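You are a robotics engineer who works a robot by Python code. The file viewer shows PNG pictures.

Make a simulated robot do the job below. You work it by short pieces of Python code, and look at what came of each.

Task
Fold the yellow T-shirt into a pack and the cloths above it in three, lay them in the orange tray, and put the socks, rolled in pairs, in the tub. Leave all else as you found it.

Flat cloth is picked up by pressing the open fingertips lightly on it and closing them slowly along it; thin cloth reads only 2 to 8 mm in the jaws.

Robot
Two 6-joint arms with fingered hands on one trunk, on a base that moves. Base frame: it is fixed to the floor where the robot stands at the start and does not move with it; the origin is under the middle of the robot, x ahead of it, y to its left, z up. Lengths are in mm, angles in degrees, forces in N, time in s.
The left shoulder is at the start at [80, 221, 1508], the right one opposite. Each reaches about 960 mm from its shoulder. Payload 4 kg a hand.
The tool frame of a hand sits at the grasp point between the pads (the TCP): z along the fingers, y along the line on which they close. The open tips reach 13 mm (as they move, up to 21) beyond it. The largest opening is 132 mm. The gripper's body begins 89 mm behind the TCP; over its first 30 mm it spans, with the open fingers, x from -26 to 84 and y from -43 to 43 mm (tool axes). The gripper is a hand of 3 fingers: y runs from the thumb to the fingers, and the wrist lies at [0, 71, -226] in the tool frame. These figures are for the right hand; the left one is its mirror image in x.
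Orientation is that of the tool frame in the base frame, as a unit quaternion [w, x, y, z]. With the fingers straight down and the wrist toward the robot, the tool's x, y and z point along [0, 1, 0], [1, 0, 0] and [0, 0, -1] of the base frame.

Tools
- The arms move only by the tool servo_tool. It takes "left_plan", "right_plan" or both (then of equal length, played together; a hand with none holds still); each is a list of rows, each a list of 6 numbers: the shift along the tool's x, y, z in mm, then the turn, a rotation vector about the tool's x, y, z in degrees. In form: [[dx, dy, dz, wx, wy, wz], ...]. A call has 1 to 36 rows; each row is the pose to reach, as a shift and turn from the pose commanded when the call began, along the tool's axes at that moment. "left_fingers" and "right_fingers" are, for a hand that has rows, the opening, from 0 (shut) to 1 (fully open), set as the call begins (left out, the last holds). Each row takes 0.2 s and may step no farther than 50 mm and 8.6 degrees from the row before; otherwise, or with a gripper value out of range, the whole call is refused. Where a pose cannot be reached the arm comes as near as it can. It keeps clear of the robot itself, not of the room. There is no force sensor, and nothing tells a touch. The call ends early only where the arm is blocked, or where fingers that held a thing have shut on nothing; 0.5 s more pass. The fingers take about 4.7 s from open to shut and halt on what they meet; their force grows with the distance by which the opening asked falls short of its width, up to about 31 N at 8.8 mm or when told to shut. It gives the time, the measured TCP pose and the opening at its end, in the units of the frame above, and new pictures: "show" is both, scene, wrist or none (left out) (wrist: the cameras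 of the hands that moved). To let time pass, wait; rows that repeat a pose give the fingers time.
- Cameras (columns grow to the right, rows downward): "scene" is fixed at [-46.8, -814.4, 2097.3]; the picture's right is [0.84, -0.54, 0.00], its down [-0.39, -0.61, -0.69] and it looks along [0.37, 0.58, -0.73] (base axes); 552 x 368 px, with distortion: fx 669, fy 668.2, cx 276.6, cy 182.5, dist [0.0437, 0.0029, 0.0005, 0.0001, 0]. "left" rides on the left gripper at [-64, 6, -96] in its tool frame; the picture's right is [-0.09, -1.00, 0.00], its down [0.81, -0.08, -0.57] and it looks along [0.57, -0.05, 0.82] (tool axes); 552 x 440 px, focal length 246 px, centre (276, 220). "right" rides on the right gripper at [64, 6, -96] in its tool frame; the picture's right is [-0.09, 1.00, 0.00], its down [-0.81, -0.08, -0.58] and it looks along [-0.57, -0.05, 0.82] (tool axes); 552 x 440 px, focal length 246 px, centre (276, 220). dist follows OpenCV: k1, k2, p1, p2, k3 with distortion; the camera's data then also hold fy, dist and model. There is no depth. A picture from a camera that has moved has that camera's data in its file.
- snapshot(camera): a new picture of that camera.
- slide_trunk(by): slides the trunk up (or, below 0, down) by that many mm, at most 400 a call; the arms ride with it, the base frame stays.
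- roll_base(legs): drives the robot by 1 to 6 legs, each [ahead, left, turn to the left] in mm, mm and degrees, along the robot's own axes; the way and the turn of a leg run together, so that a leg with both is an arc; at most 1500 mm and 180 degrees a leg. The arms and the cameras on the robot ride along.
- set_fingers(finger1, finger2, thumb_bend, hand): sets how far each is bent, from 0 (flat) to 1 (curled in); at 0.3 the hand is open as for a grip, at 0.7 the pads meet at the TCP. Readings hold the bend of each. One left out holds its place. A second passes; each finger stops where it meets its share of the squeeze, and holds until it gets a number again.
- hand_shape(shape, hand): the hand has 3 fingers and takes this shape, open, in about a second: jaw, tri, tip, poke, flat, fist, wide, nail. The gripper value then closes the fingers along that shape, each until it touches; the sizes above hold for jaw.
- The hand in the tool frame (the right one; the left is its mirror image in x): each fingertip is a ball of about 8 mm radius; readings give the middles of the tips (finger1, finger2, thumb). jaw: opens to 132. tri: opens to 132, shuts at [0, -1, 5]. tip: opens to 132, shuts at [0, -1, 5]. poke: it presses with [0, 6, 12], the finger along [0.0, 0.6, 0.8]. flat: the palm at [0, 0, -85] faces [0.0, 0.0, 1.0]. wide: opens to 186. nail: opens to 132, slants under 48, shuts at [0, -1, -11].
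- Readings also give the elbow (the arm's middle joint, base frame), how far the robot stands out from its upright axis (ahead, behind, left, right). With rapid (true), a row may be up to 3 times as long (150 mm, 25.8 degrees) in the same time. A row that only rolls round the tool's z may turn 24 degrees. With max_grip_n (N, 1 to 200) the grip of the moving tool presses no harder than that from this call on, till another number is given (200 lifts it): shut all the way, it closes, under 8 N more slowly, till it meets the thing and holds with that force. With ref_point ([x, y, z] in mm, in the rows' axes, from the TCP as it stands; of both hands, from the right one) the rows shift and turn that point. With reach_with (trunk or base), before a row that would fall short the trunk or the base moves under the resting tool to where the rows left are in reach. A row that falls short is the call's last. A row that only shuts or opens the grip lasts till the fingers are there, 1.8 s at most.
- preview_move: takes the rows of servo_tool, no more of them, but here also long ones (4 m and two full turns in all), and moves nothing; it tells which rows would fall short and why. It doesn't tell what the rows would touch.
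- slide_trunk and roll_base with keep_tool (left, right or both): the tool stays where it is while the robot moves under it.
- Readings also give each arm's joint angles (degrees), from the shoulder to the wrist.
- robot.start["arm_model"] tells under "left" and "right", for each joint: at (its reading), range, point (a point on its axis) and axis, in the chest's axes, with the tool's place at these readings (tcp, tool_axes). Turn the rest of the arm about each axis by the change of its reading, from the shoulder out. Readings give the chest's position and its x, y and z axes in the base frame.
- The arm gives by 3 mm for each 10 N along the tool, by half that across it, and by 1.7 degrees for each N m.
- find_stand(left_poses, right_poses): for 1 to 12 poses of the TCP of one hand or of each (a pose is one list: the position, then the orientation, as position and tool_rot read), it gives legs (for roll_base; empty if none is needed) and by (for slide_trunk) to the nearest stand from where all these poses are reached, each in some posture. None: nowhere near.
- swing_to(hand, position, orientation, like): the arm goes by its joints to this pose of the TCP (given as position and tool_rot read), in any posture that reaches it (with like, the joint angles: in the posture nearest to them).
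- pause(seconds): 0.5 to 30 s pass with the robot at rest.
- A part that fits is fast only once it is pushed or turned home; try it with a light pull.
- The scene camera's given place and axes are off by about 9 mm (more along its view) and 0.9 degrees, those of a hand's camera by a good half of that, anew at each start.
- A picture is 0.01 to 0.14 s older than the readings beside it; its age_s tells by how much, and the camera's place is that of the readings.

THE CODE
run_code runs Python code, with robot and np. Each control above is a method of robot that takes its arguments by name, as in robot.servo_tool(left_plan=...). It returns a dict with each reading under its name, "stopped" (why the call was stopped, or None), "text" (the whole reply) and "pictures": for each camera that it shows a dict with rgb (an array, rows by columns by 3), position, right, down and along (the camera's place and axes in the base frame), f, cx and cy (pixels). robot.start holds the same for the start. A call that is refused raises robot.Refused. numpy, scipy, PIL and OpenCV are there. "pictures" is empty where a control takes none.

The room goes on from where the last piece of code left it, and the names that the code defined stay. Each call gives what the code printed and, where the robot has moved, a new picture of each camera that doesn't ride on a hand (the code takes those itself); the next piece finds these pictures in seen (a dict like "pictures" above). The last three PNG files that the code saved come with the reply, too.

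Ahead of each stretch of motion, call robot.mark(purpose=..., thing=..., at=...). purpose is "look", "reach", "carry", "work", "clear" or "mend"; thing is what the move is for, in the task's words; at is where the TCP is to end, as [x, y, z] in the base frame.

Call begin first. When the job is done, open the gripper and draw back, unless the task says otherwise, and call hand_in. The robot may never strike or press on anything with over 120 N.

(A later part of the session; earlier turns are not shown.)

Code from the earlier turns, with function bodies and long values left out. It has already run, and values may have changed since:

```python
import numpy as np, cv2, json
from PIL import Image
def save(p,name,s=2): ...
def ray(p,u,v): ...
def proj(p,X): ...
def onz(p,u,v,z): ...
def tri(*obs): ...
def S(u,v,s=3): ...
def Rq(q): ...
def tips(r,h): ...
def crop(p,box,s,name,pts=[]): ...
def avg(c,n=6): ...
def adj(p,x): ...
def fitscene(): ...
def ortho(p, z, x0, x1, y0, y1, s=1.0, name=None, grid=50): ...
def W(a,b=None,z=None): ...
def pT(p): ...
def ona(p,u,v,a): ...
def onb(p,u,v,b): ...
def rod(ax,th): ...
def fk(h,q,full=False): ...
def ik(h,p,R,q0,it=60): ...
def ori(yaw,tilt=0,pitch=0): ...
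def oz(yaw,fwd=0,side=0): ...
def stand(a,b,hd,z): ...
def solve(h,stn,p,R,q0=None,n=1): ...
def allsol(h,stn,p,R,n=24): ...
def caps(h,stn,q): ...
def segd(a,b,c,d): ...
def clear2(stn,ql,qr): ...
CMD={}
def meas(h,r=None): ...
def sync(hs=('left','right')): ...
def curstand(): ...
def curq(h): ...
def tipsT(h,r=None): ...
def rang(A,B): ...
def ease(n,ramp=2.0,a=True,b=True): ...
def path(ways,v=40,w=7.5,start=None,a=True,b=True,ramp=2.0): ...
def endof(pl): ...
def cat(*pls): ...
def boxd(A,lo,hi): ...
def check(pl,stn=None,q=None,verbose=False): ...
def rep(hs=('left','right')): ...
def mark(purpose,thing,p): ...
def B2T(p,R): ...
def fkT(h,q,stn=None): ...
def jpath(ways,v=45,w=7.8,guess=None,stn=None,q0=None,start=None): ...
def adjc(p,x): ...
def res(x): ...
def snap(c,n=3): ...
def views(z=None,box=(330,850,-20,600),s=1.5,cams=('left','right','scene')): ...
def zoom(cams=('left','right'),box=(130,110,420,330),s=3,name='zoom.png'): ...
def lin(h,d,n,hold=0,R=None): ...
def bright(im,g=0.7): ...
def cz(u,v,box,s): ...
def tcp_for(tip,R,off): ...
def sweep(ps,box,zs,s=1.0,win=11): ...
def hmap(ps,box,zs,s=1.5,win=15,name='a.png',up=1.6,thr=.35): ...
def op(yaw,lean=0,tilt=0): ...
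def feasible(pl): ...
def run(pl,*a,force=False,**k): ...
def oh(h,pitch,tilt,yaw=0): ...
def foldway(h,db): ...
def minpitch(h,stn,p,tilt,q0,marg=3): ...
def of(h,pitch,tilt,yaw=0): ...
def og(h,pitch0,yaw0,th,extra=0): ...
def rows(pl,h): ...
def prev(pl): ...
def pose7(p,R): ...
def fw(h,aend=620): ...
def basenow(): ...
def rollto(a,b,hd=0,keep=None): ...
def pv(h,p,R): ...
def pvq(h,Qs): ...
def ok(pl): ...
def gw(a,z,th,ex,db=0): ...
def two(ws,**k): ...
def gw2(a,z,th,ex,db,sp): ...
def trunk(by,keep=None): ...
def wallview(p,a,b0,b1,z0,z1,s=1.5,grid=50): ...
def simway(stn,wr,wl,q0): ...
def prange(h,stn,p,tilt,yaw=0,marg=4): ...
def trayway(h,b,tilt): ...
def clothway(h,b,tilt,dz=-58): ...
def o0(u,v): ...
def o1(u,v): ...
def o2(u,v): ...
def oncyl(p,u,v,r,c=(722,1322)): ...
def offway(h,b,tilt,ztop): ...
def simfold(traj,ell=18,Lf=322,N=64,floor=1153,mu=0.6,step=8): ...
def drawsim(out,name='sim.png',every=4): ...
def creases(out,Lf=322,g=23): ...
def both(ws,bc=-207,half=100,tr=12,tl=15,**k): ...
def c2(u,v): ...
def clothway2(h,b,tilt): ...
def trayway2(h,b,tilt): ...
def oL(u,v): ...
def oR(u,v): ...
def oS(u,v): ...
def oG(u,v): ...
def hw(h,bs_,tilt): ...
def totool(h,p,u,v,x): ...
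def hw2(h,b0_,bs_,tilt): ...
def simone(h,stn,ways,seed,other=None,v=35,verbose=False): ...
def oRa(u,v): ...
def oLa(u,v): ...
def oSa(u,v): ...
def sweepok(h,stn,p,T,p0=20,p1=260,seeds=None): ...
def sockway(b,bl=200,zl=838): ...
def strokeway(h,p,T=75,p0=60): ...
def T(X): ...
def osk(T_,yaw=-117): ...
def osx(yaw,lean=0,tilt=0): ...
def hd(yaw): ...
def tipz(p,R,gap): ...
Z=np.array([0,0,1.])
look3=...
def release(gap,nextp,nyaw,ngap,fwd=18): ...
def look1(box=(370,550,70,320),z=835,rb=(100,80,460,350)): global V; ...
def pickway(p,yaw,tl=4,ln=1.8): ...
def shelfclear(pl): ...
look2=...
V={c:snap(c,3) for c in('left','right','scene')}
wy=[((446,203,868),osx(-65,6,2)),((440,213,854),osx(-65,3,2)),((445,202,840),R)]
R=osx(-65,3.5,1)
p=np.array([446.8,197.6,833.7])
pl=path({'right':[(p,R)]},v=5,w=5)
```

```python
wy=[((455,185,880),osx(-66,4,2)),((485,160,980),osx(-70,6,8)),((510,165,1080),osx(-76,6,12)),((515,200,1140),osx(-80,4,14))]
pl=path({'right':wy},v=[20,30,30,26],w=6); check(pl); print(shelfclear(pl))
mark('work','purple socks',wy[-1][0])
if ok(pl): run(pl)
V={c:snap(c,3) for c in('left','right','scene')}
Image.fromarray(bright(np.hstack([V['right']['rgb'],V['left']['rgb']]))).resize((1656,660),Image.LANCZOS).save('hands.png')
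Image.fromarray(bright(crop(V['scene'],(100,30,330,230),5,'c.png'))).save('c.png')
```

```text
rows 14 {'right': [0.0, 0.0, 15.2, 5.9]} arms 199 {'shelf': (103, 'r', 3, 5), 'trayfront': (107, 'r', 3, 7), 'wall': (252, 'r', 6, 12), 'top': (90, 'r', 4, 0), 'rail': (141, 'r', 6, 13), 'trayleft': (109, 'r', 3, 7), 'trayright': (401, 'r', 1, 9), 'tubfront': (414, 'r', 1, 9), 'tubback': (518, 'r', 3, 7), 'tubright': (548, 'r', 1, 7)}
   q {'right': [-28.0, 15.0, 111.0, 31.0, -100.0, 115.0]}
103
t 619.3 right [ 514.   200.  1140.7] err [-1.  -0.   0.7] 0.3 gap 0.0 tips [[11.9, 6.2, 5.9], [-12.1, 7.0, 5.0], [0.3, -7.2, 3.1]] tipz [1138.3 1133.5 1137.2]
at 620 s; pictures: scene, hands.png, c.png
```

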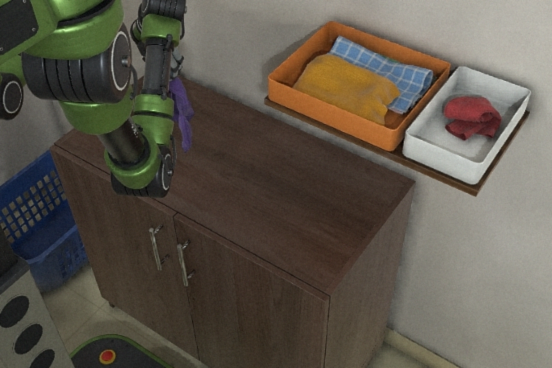

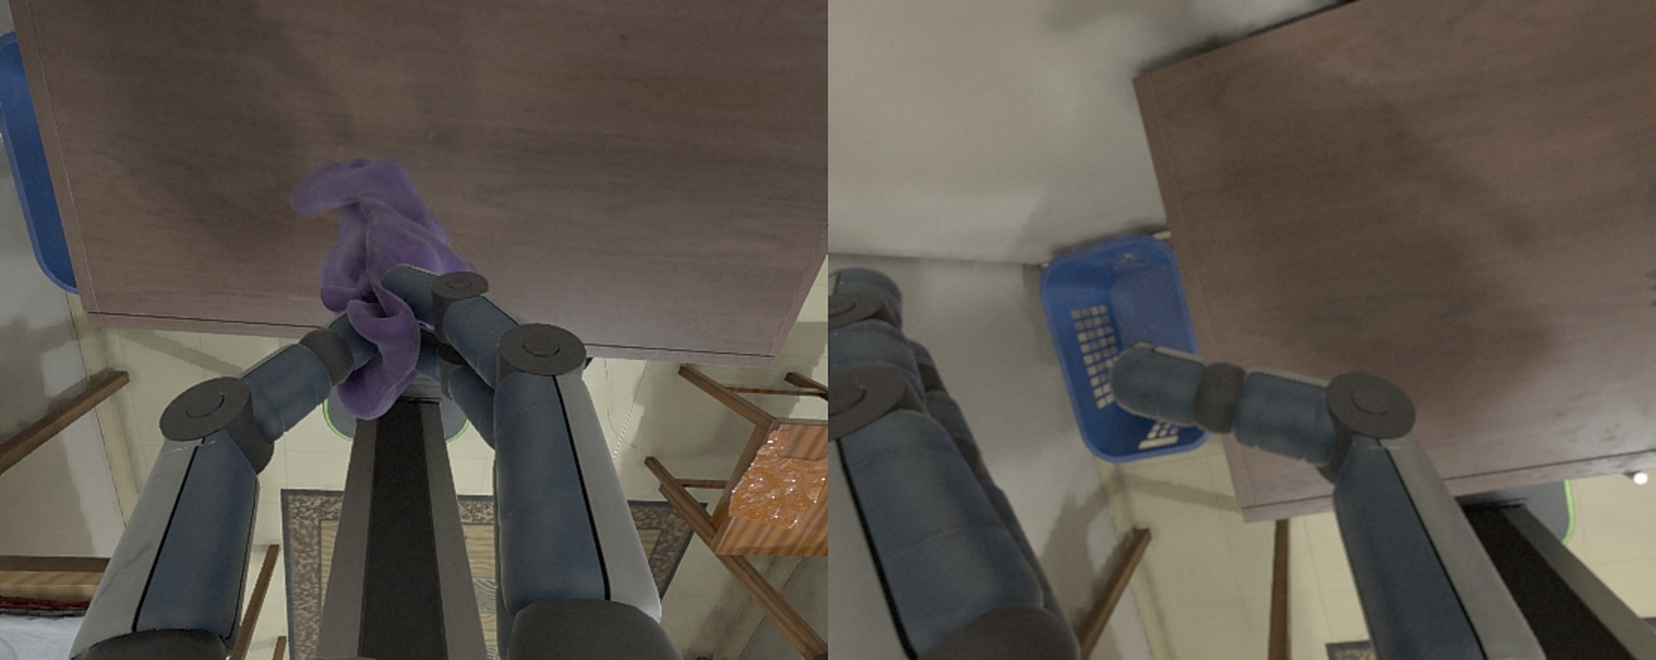

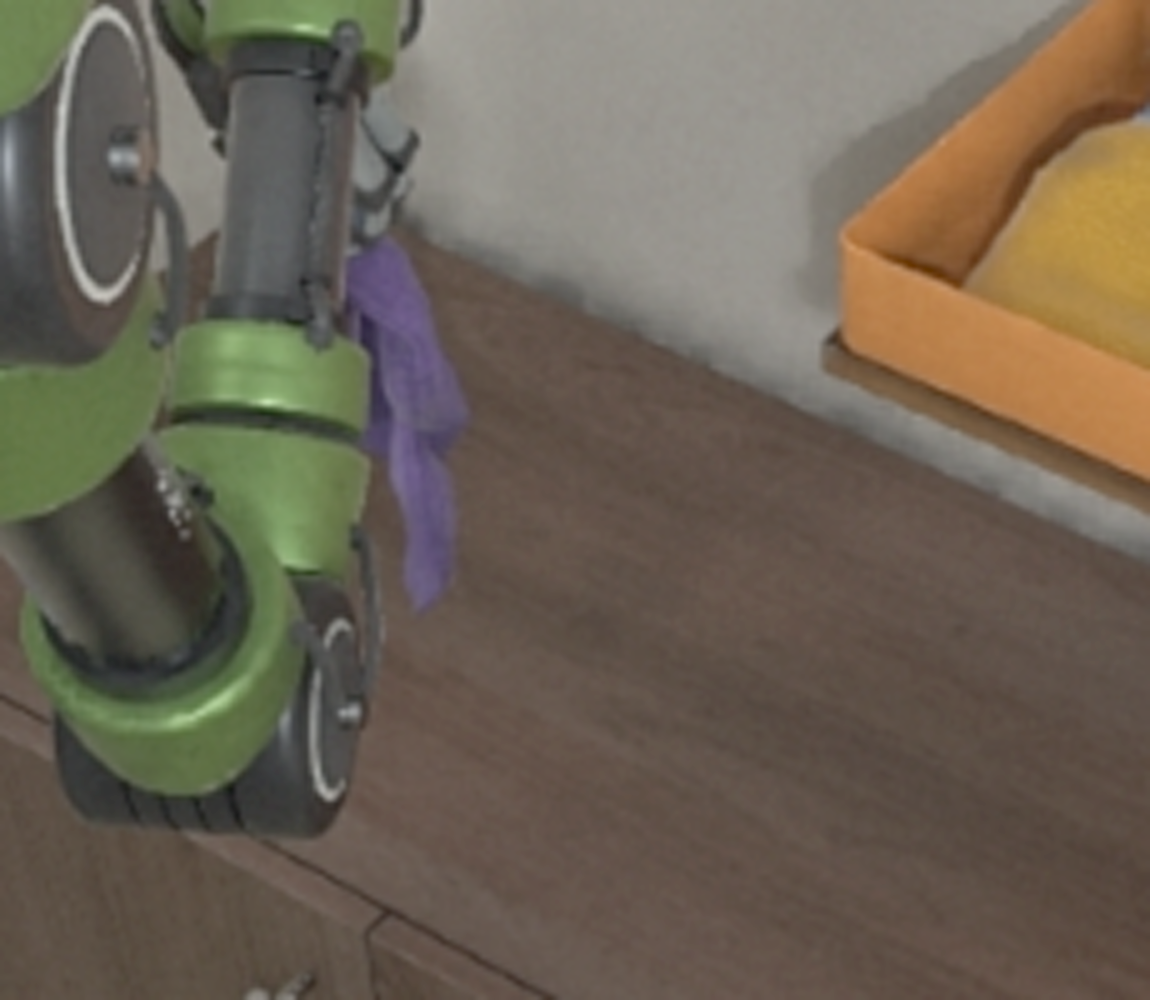

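```python
V={c:snap(c,2) for c in('right','scene')}
A_=crop(V['scene'],(155,65,215,165),10,'c.png'); B_=crop(V['right'],(170,80,350,280),5,'c.png')
Image.fromarray(bright(np.hstack([A_,B_]))).save('c.png')
```

```text
at 621 s; pictures: c.png
```

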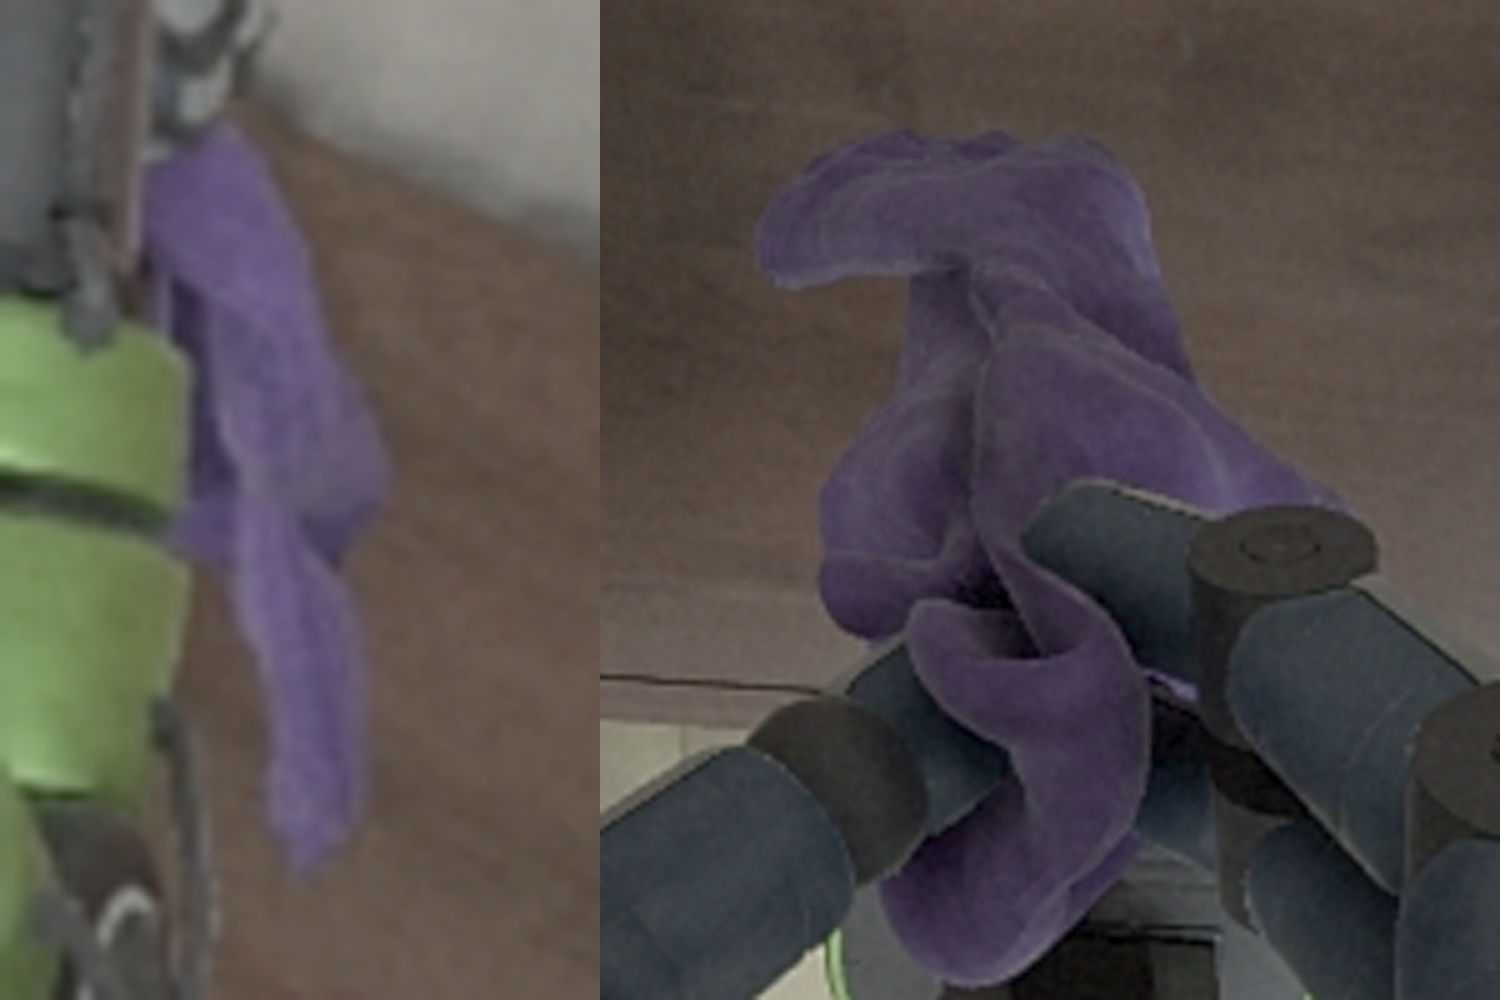

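```python
p0,R0=CMD['right']
ys=[-30,-60,0,62,0,-62,0,62,0,-40,-10,0]
zs=[0,0,-10,5,-15,5,-15,5,-15,0,0,0]
n=len(ys); pl={'right':[(p0+np.array([-10,70,0])*(i+1)/n-hd(-80)*y+Z*z,osx(-80-3*(i+1)/n,4-y*0.08,14)) for i,(y,z) in enumerate(zip(ys,zs))]}
check(pl); print(shelfclear(pl),ok(pl)); print([np.round(x[0]) for x in pl['right']])
```

```text
rows 12 {'right': [0.0, 0.0, 10.4, 9.4]} arms 98 {'shelf': (166, 'r', 5, 1), 'trayfront': (164, 'r', 3, 1), 'wall': (245, 'r', 6, 1), 'top': (339, 'r', 1, 1), 'rail': (135, 'r', 6, 1), 'trayleft': (167, 'r', 3, 1), 'trayright': (398, 'r', 1, 1), 'tubfront': (411, 'r', 1, 1), 'tubback': (535, 'r', 3, 1), 'tubright': (549, 'r', 1, 1)}
   q {'right': [-37.0, 19.0, 105.0, 25.0, -94.0, 123.0]}
164 True
[array([ 519.,  176., 1140.]), array([ 524.,  153., 1140.]), array([ 512.,  218., 1130.]), array([ 501.,  284., 1145.]), array([ 511.,  229., 1125.]), array([ 521.,  174., 1145.]), array([ 509.,  241., 1125.]), array([ 498.,  308., 1145.]), array([ 508.,  252., 1125.]), array([ 514.,  219., 1140.]), array([ 508.,  254., 1140.]), array([ 505.,  270., 1140.])]
at 621 s; pictures: scene
```

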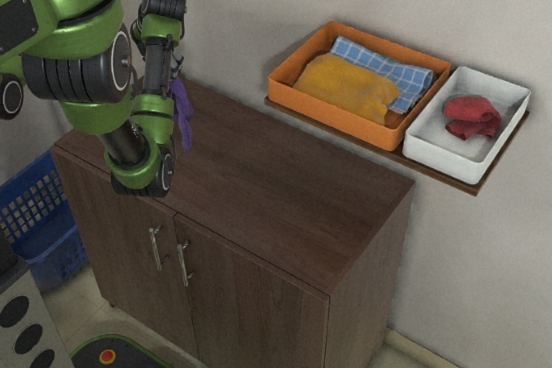

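```python
mark('mend','purple socks',pl['right'][-1][0])
run(pl,rapid=True)
import time; time.sleep(1.0)
V={c:snap(c,2) for c in('left','right','scene')}
Image.fromarray(bright(np.hstack([V['right']['rgb'],V['left']['rgb']]))).resize((1656,660),Image.LANCZOS).save('hands.png')
Image.fromarray(bright(crop(V['scene'],(80,20,280,190),5,'c.png'))).save('c.png')
```

```text
t 624.0 right [ 504.4  269.1 1140.7] err [-0.6 -0.9  0.7] 0.3 gap 0.0 tips [[11.9, 6.2, 5.9], [-12.1, 7.0, 5.0], [0.3, -7.2, 3.1]] tipz [1138.2 1133.4 1137.3]
at 626 s; pictures: scene, hands.png, c.png
```

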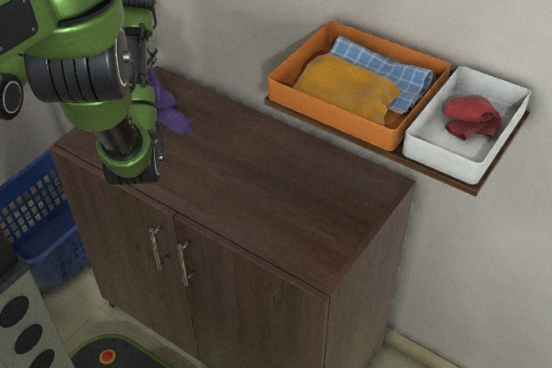

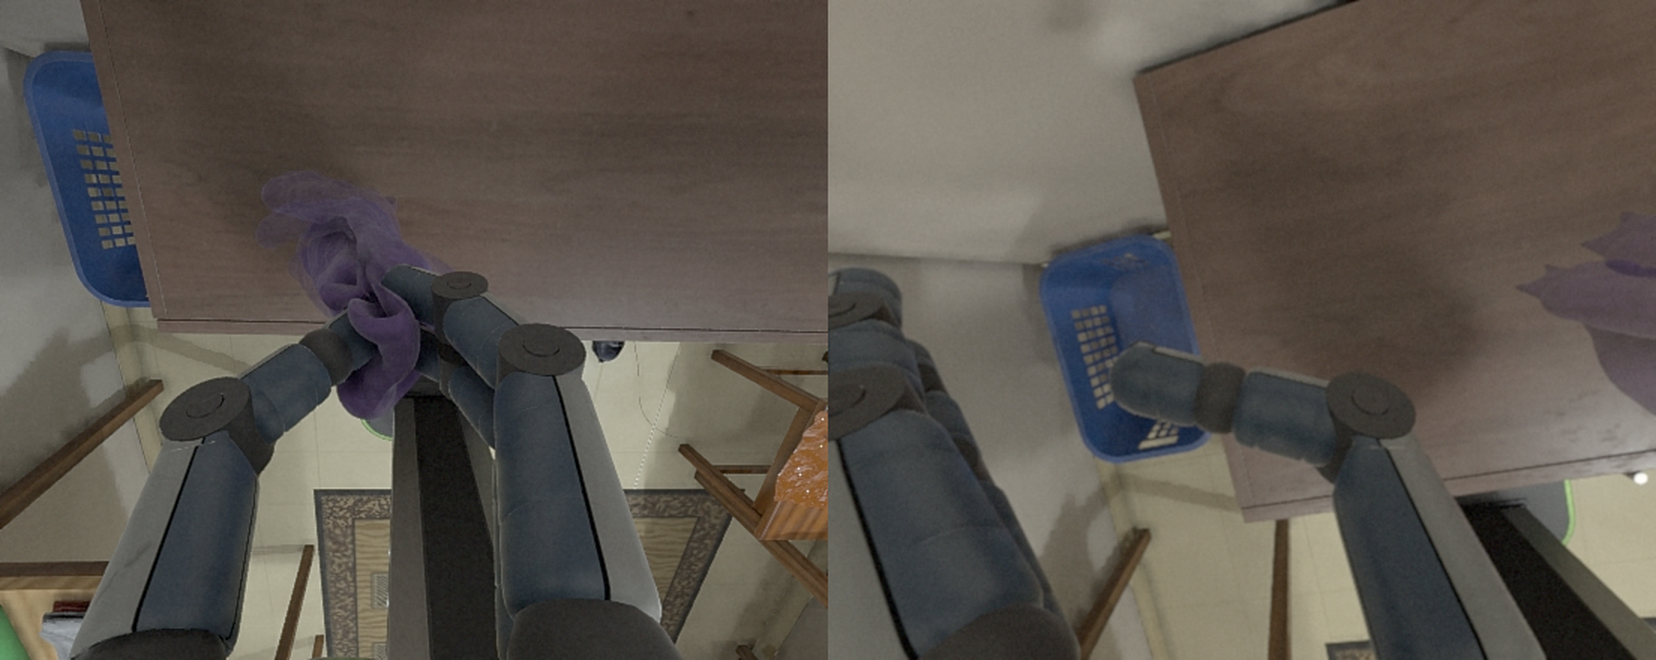

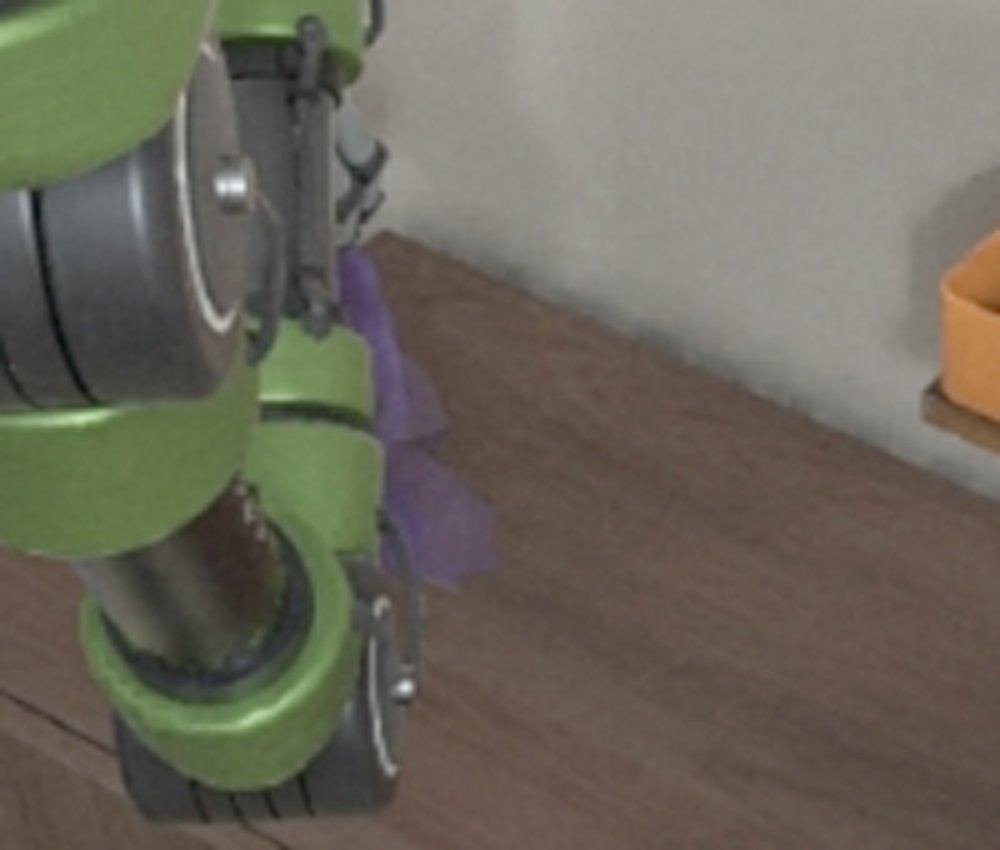

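```python
time.sleep(3.0)
V={c:snap(c,1) for c in('left','right','scene')}
A_=crop(V['scene'],(135,55,205,155),10,'c.png'); B_=crop(V['right'],(150,80,350,280),5,'c.png')
Image.fromarray(bright(np.hstack([A_,B_]))).save('c.png')
Image.fromarray(bright(V['left']['rgb'])).save('hands.png')
```

```text
at 629 s; pictures: c.png, hands.png
```

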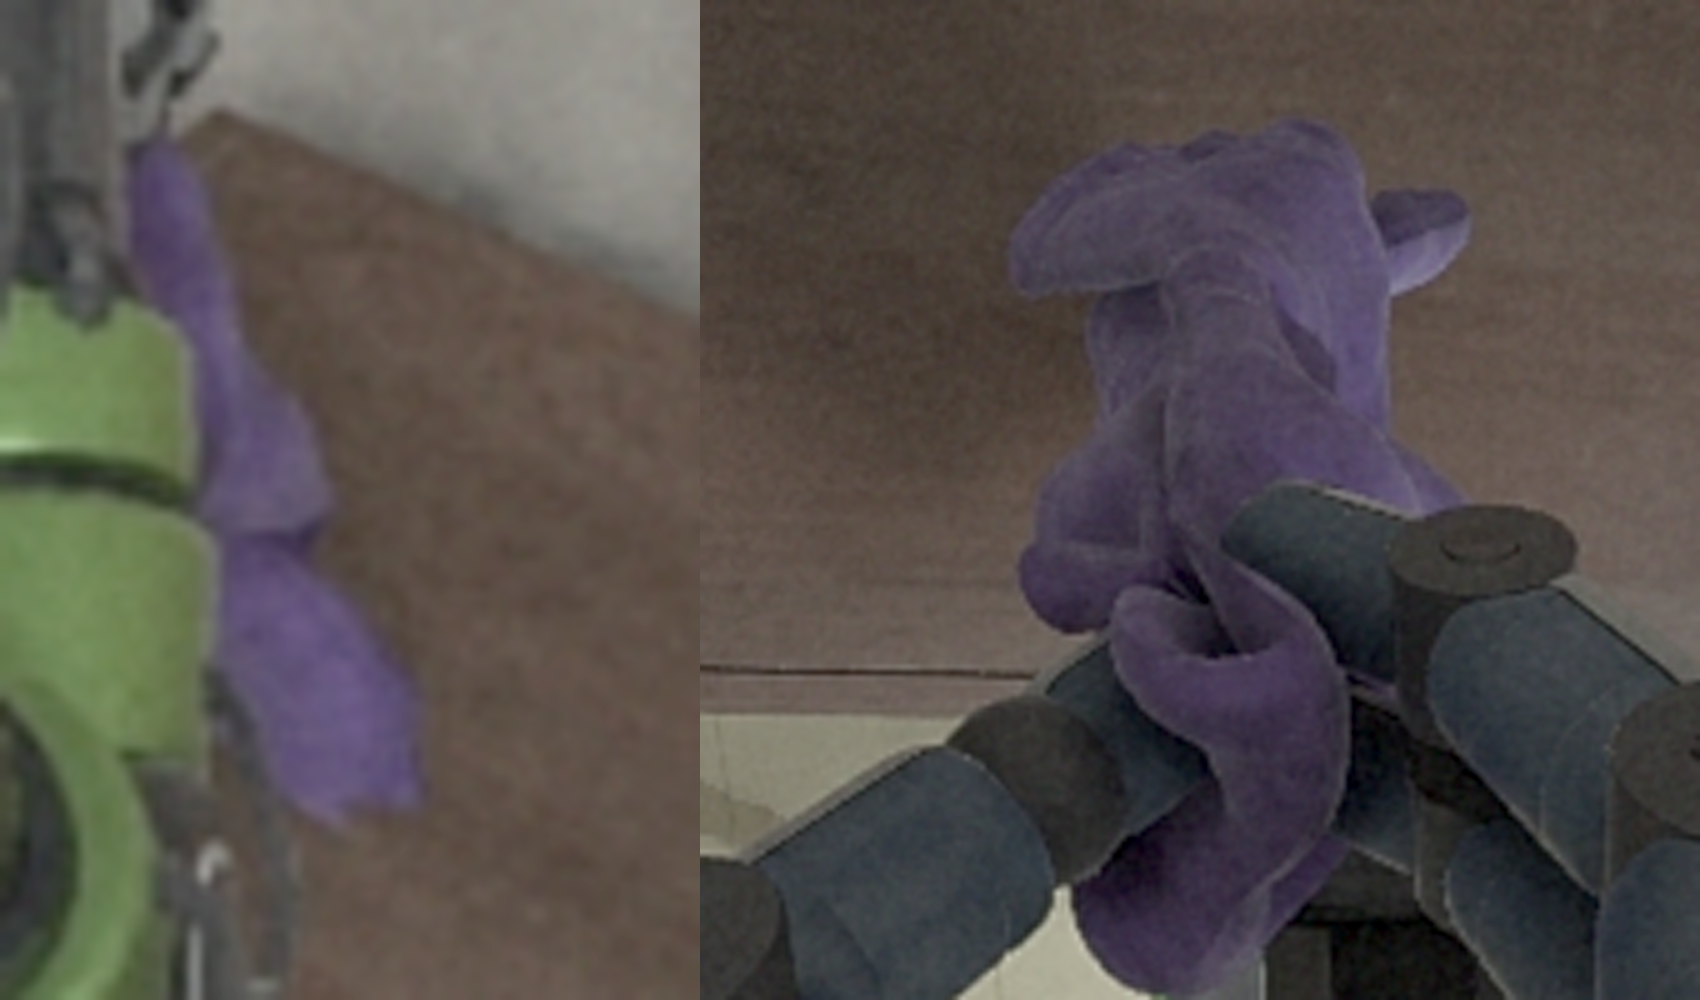

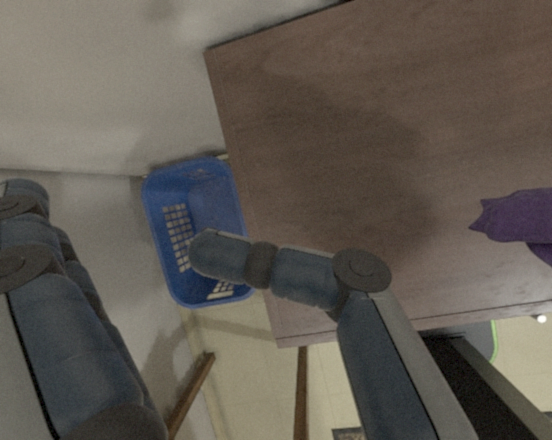

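```python
for r_ in [(213,134),(235,110),(253,107),(270,105)]:
    for l_ in [(470,227),(482,200),(520,189),(490,238)]:
        X,e=tri((V['left'],*l_),(V['right'],*r_))
        if e[0]<8: print('p1',r_,l_,X,e)
for r_ in [(303,122),(290,120),(288,138)]:
    for s_ in [(176.5,135),(169,137.5),(177,125)]:
        X,e=tri((V['scene'],*s_),(V['right'],*r_))
        if e[0]<8: print('p2',r_,s_,X,e)
print(tri((V['scene'],168,105),(V['right'],303,182)))
Image.fromarray(bright(crop(V['left'],(432,150,552,300),6,'c.png'),.6)).save('c.png')
print(V['left']['position'],V['right']['position'])
```

```text
p1 (213, 134) (470, 227) [538.9 332.4 933. ] [2.7, 2.7]
p1 (213, 134) (490, 238) [536.2 329.5 953.5] [0.8, 0.8]
p1 (235, 110) (482, 200) [562.7 308.5 916.9] [2.6, 2.6]
p1 (235, 110) (520, 189) [566.5 303.  950.4] [3.2, 3.2]
p1 (253, 107) (520, 189) [567.1 285.1 928.3] [1.7, 1.7]
p1 (270, 105) (520, 189) [567.3 266.  905. ] [6.5, 6.5]
p2 (303, 122) (177, 125) [549.8 227.3 937.4] [5.3, 5.3]
p2 (290, 120) (176.5, 135) [552.9 239.  893.4] [4.9, 4.9]
p2 (290, 120) (177, 125) [555.2 239.3 925.6] [0.9, 0.9]
p2 (288, 138) (176.5, 135) [536.9 235.4 904.8] [4.3, 4.3]
p2 (288, 138) (169, 137.5) [529.1 241.8 901.2] [5.9, 5.9]
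p2 (288, 138) (177, 125) [540.5 235.9 936.2] [7.5, 7.5]
(array([ 508. ,  226.1, 1031.6]), [10.3, 10.3])
[ 609.6  464.2 1169.4] [ 547.7  268.7 1255.5]
at 629 s; pictures: c.png
```

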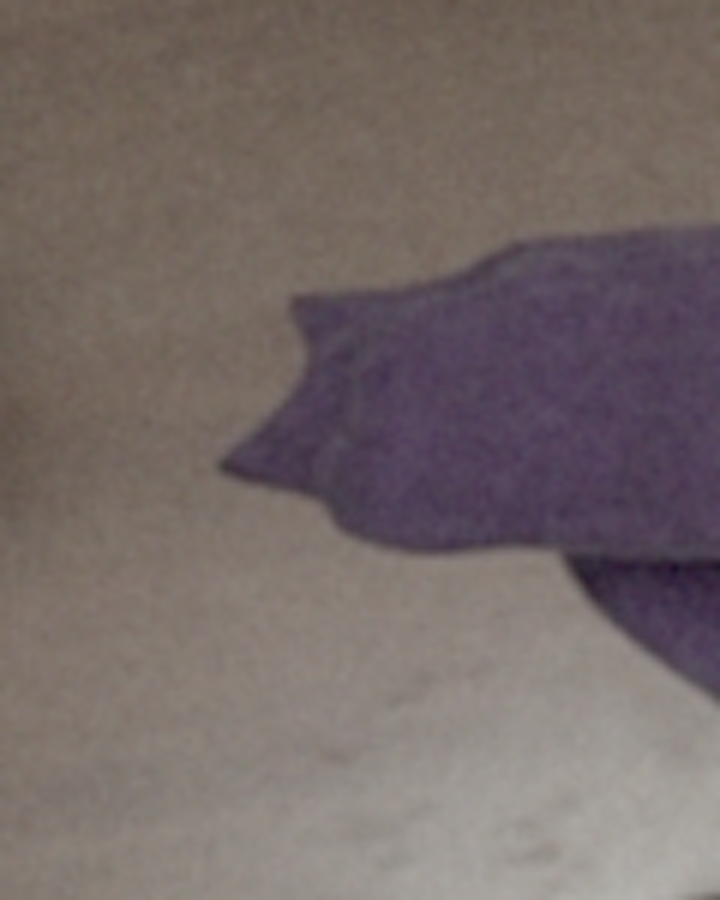

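```python
wy=[((502,322,1105),osx(-86,-4,12)),((500,318,1074),osx(-86,-10,12)),((497,245,1044),osx(-87,-12,10)),((494,175,992),osx(-88,-12,8)),((491,110,935),osx(-89,-10,6)),((488,55,890),osx(-90,-8,4))]
pl=path({'right':wy},v=[18,14,26,28,26,20],w=6); check(pl); print(shelfclear(pl),ok(pl))
for x in pl['right']: print(np.round(x[0]),end=' ')
```

```text
rows 21 {'right': [0.0, 0.0, 22.8, 3.7]} arms 85 {'shelf': (26, 'r', 3, 20), 'trayfront': (37, 'r', 3, 20), 'wall': (259, 'r', 6, 2), 'top': (139, 'r', 4, 20), 'rail': (151, 'r', 6, 0), 'trayleft': (42, 'r', 3, 20), 'trayright': (264, 'r', 3, 20), 'tubfront': (280, 'r', 3, 20), 'tubback': (418, 'r', 3, 20), 'tubright': (430, 'r', 3, 20)}
   q {'right': [-4.0, 1.0, 84.0, 48.0, -81.0, 86.0]}
26 True
[ 505.  279. 1137.] [ 504.  298. 1129.] [ 503.  313. 1120.] [ 502.  321. 1109.] [ 501.  322. 1097.] [ 501.  320. 1083.] [ 500.  316. 1071.] [ 499.  297. 1062.] [ 498.  268. 1053.] [ 497.  242. 1042.] [ 496.  220. 1028.] [ 495.  198. 1011.] [494. 177. 994.] [493. 157. 977.] [492. 138. 960.] [491. 120. 943.] [491. 103. 929.] [490.  87. 916.] [489.  72. 904.] [488.  60. 894.] [488.  55. 890.]
at 629 s; pictures: scene
```

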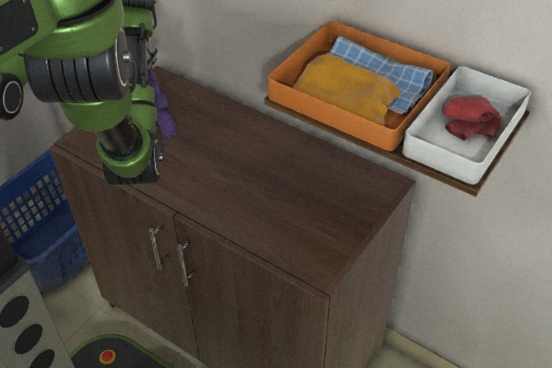

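```python
wy=[((502,312,1108),osx(-86,-4,12)),((500,312,1076),osx(-86,-10,12)),((497,222,1044),osx(-87,-12,10)),((494,158,992),osx(-88,-12,8)),((491,102,938),osx(-89,-10,6)),((488,55,895),osx(-90,-8,4))]
pl=path({'right':wy},v=[16,12,26,26,24,20],w=6); check(pl)
mark('work','purple socks',wy[-1][0])
if ok(pl): run(pl)
look2(box=(380,660,20,380),z=826)
```

```text
rows 21 {'right': [0.0, 0.0, 22.8, 3.9]} arms 95 {'shelf': (25, 'r', 3, 20), 'trayfront': (35, 'r', 3, 20), 'wall': (259, 'r', 6, 2), 'top': (144, 'r', 4, 20), 'rail': (151, 'r', 6, 0), 'trayleft': (41, 'r', 3, 20), 'trayright': (263, 'r', 3, 20), 'tubfront': (279, 'r', 3, 20), 'tubback': (417, 'r', 3, 20), 'tubright': (429, 'r', 3, 20)}
   q {'right': [-4.0, 1.0, 85.0, 48.0, -81.0, 87.0]}
t 634.6 right [487.8  54.7 895.4] err [-0.2 -0.3  0.4] 0.2 gap 0.0 tips [[11.9, 6.2, 5.9], [-12.1, 7.0, 5.0], [0.3, -7.2, 3.1]] tipz [889.5 888.7 893.4]
at 635 s; pictures: scene, hands.png, top.png
```

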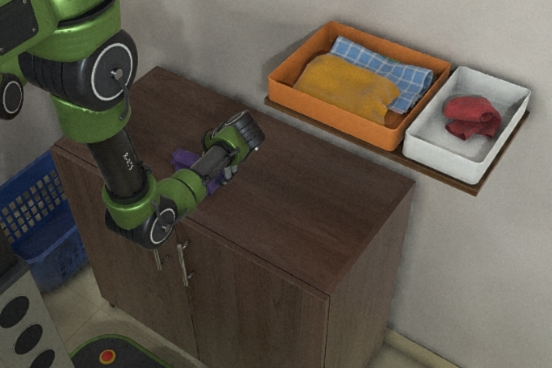

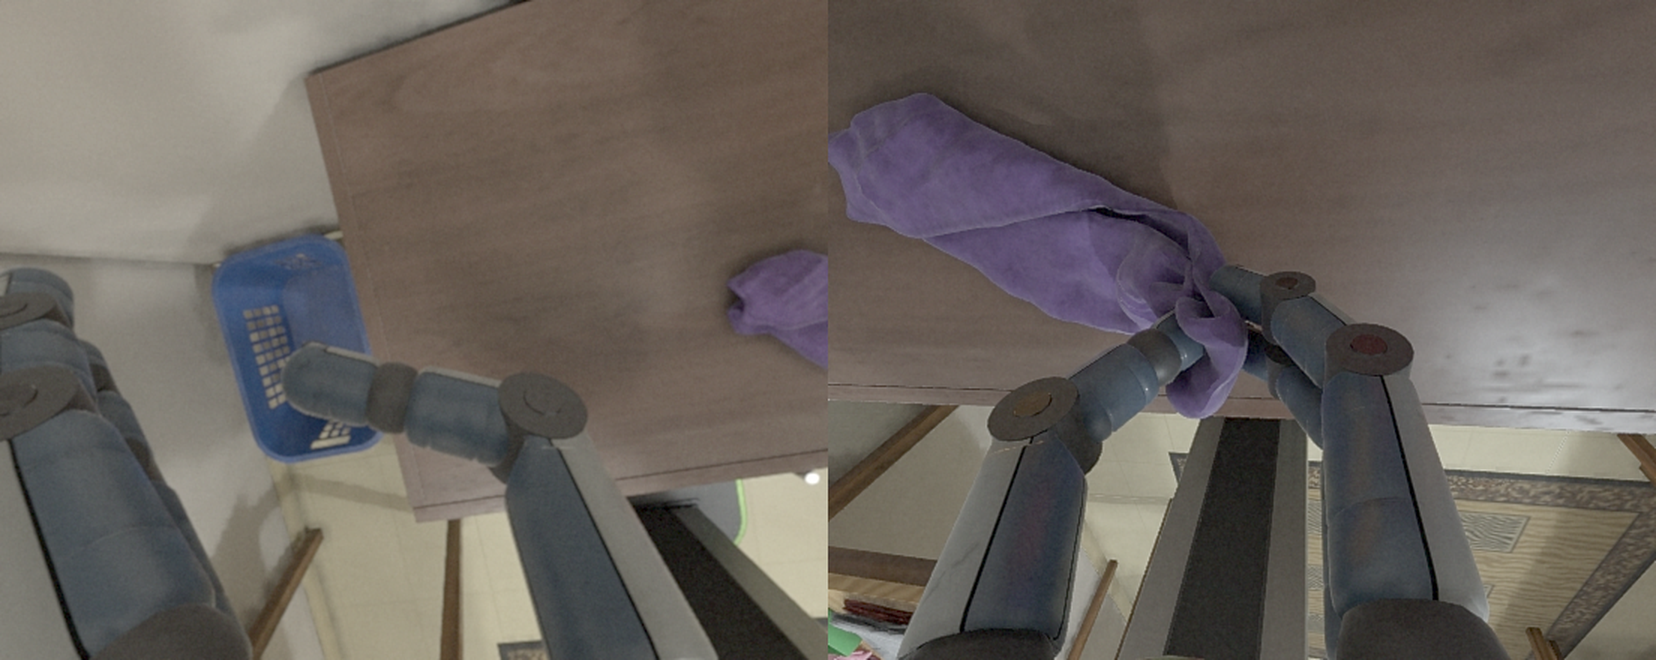

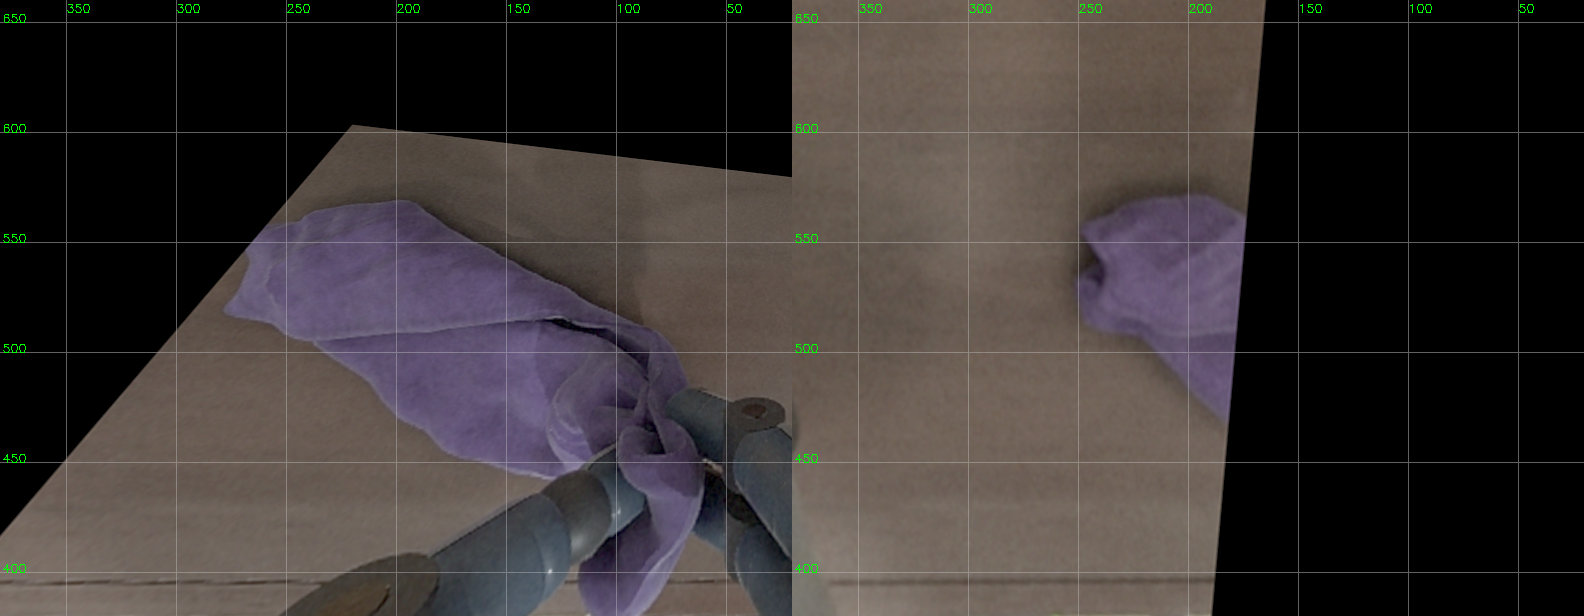

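```python
wy=[((487,56,890),osx(-93,8,3)),((488,72,884),osx(-97,25,2)),((491,104,876),osx(-101,39,0)),((497,138,858),osx(-103,46,0))]
pl=path({'right':wy},v=[12,14,14,12],w=7.5); check(pl); print(shelfclear(pl),ok(pl))
print(tipz(*wy[-1],0),tipz(*wy[-1],25))
```

```text
rows 12 {'right': [0.0, 0.0, 15.1, 11.7]} arms 140 {'shelf': (27, 'r', 3, 0), 'trayfront': (39, 'r', 3, 0), 'wall': (230, 'r', 6, 11), 'top': (73, 'r', 4, 11), 'rail': (235, 'r', 3, 7), 'trayleft': (44, 'r', 3, 0), 'trayright': (272, 'r', 3, 0), 'tubfront': (287, 'r', 3, 0), 'tubback': (423, 'r', 3, 0), 'tubright': (438, 'r', 3, 0)}
   q {'right': [-36.0, 40.0, 17.0, -4.0, -62.0, 142.0]}
27 True
[[506.6 126.4 860.3]
 [483.2 131.8 860.3]
 [497.7 140.9 849.1]] [[504.7 117.9 869.3]
 [481.3 123.3 869.3]
 [499.6 149.4 840.1]]
at 638 s; pictures: scene
```

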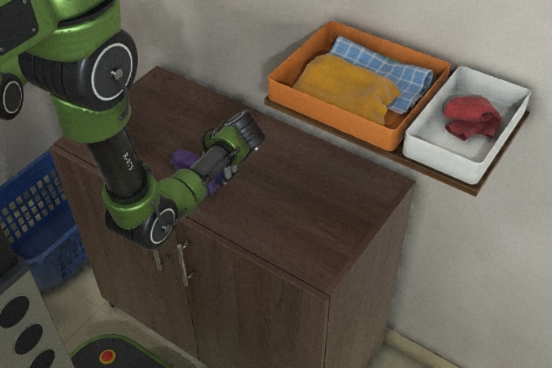

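```python
wy=[((487,56,890),osx(-93,8,3)),((488,70,884),osx(-97,25,2)),((490,98,876),osx(-101,38,0)),((494,126,864),osx(-103,44,0))]
pl=path({'right':wy},v=[12,14,14,12],w=7.5); check(pl)
mark('work','purple socks',wy[-1][0])
if ok(pl): run(pl)
look3(box=(400,600,40,300),z=835)
Image.fromarray(bright(crop(V['scene'],(140,110,260,220),7,'s.png'))).save('s.png')
```

```text
rows 11 {'right': [0.0, 0.0, 33.0, 9.2]} arms 154 {'shelf': (27, 'r', 3, 0), 'trayfront': (39, 'r', 3, 0), 'wall': (233, 'r', 6, 10), 'top': (82, 'r', 4, 10), 'rail': (235, 'r', 3, 6), 'trayleft': (44, 'r', 3, 0), 'trayright': (272, 'r', 3, 0), 'tubfront': (287, 'r', 3, 0), 'tubback': (423, 'r', 3, 0), 'tubright': (438, 'r', 3, 0)}
   q {'right': [-35.0, 30.0, 38.0, -3.0, -71.0, 139.0]}
t 640.2 right [494.4 126.9 865.1] err [0.4 0.9 1.1] 0.3 gap 0.0 tips [[11.9, 6.2, 5.9], [-12.1, 7.0, 5.0], [-0.8, -5.9, 3.4]] tipz [865.1 866.4 858.6]
at 640 s; pictures: scene, c.png, top.png, s.png
```

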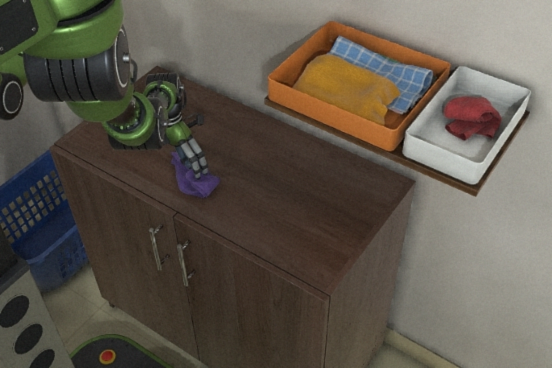

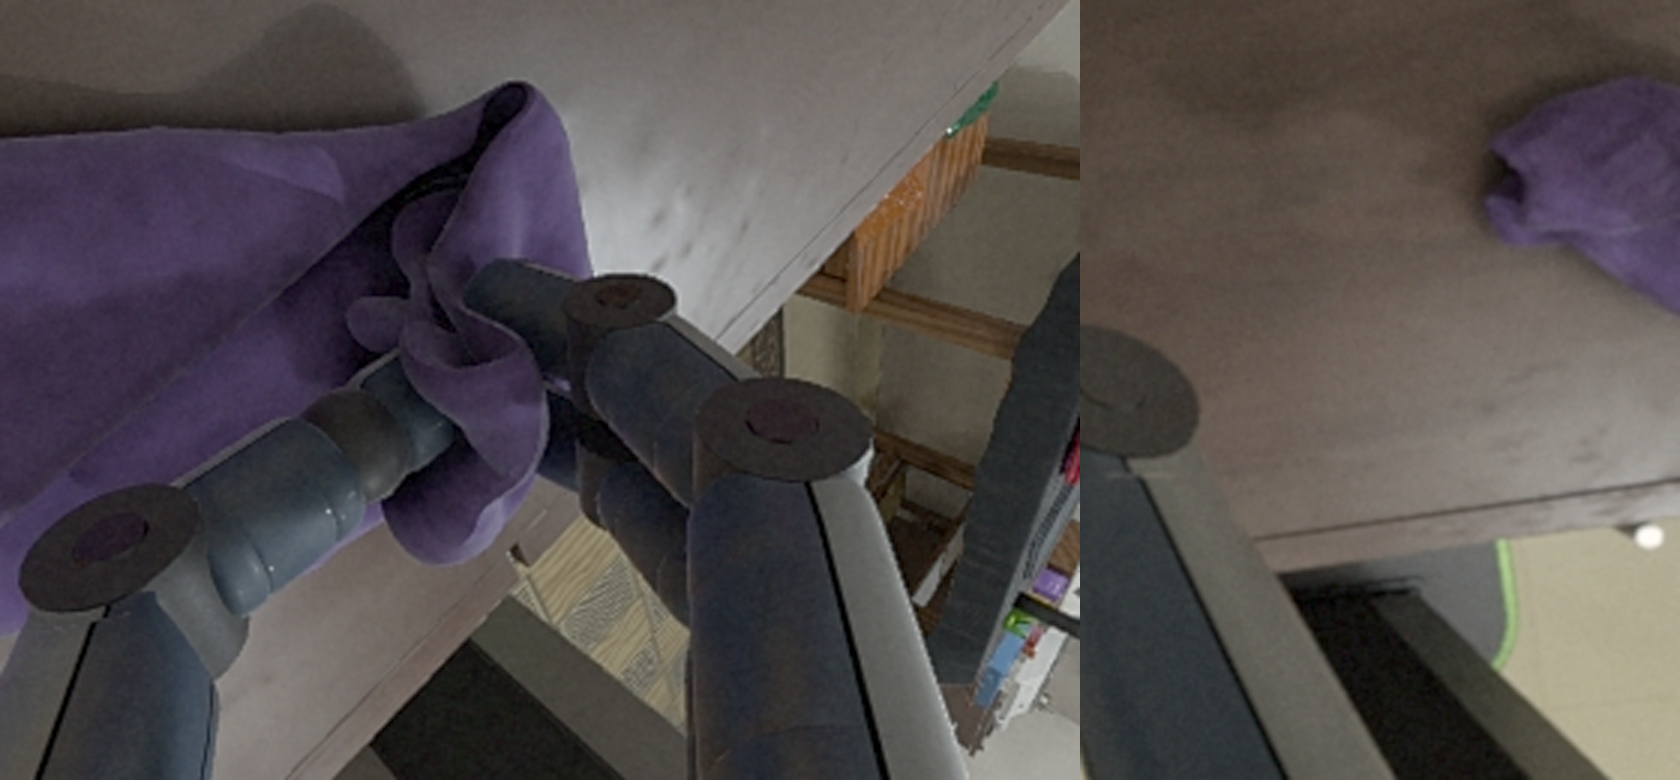

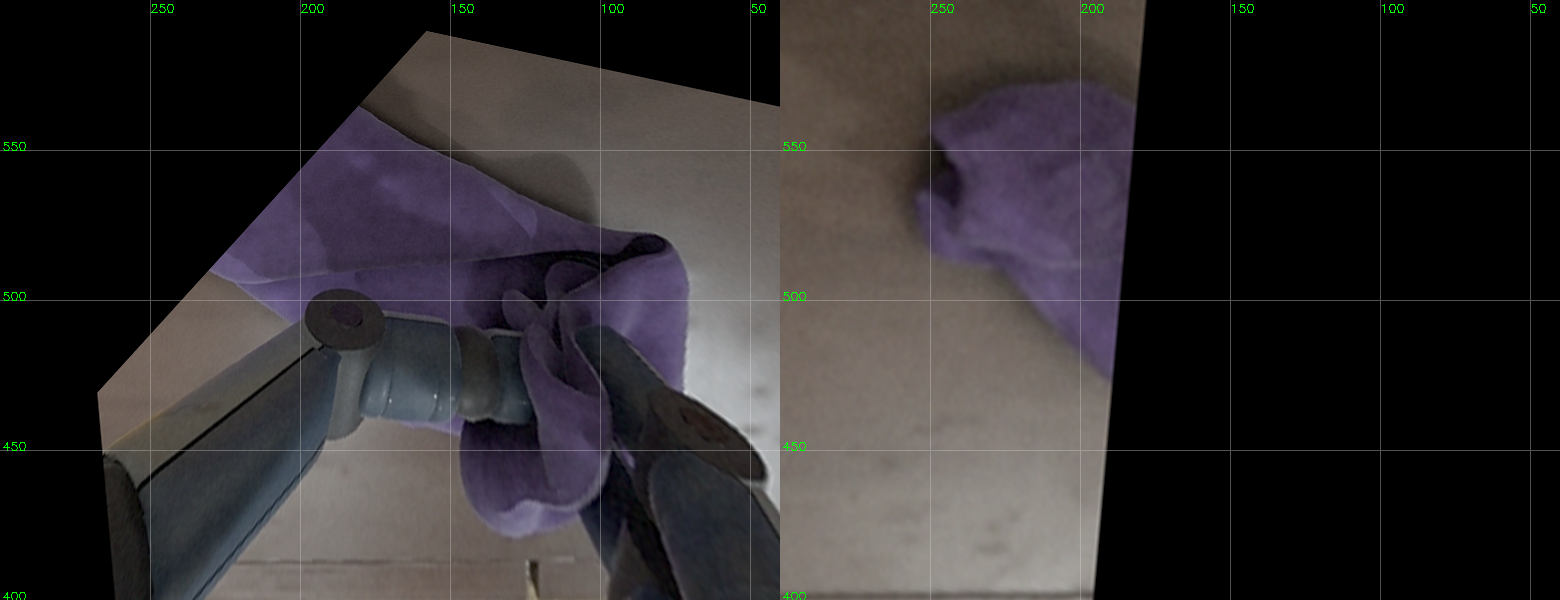

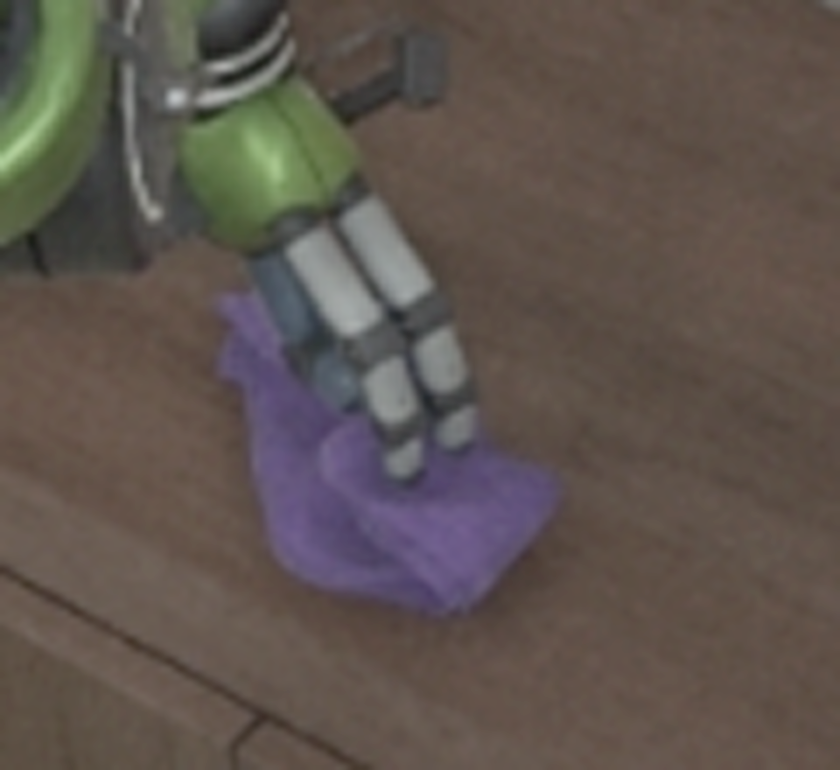

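```python
p=np.array([495.5,129,857]); R=osx(-104,46,0)
pl=path({'right':[(p,R)]},v=7,w=5); check(pl)
mark('work','purple socks',p)
if ok(pl): run(pl)
mark('clear','purple socks',p)
run({'right':lin('right',[0,0,0],1,0)},fr=26/132)
look3(box=(400,600,40,300),z=835)
Image.fromarray(bright(crop(V['scene'],(140,110,260,220),7,'s.png'))).save('s.png')
```

```text
rows 3 {'right': [0.0, 0.0, 23.3, 6.3]} arms 149 {'shelf': (190, 'r', 1, 2), 'trayfront': (197, 'r', 1, 2), 'wall': (230, 'r', 6, 2), 'top': (72, 'r', 4, 2), 'rail': (244, 'r', 3, 0), 'trayleft': (201, 'r', 1, 2), 'trayright': (441, 'r', 1, 0), 'tubfront': (454, 'r', 1, 0), 'tubback': (605, 'r', 3, 0), 'tubright': (590, 'r', 1, 0)}
   q {'right': [-36.0, 36.0, 25.0, -4.0, -66.0, 141.0]}
t 641.6 right [495.9 130.1 857.7] err [0.4 1.1 0.7] 0.1 gap 0.0 tips [[11.9, 6.2, 5.9], [-12.1, 7.0, 5.0], [-0.8, -5.9, 3.4]] tipz [858.1 859.3 851.1]
t 643.1 right [496.1 130.1 857.6] err [0.6 1.1 0.6] 0.2 gap 27.2 tips [[12.3, 20.0, 4.7], [-11.7, 22.4, 4.8], [0.0, -21.3, 4.3]] tipz [868.7 870.4 839.3]
at 643 s; pictures: scene, c.png, top.png, s.png
```

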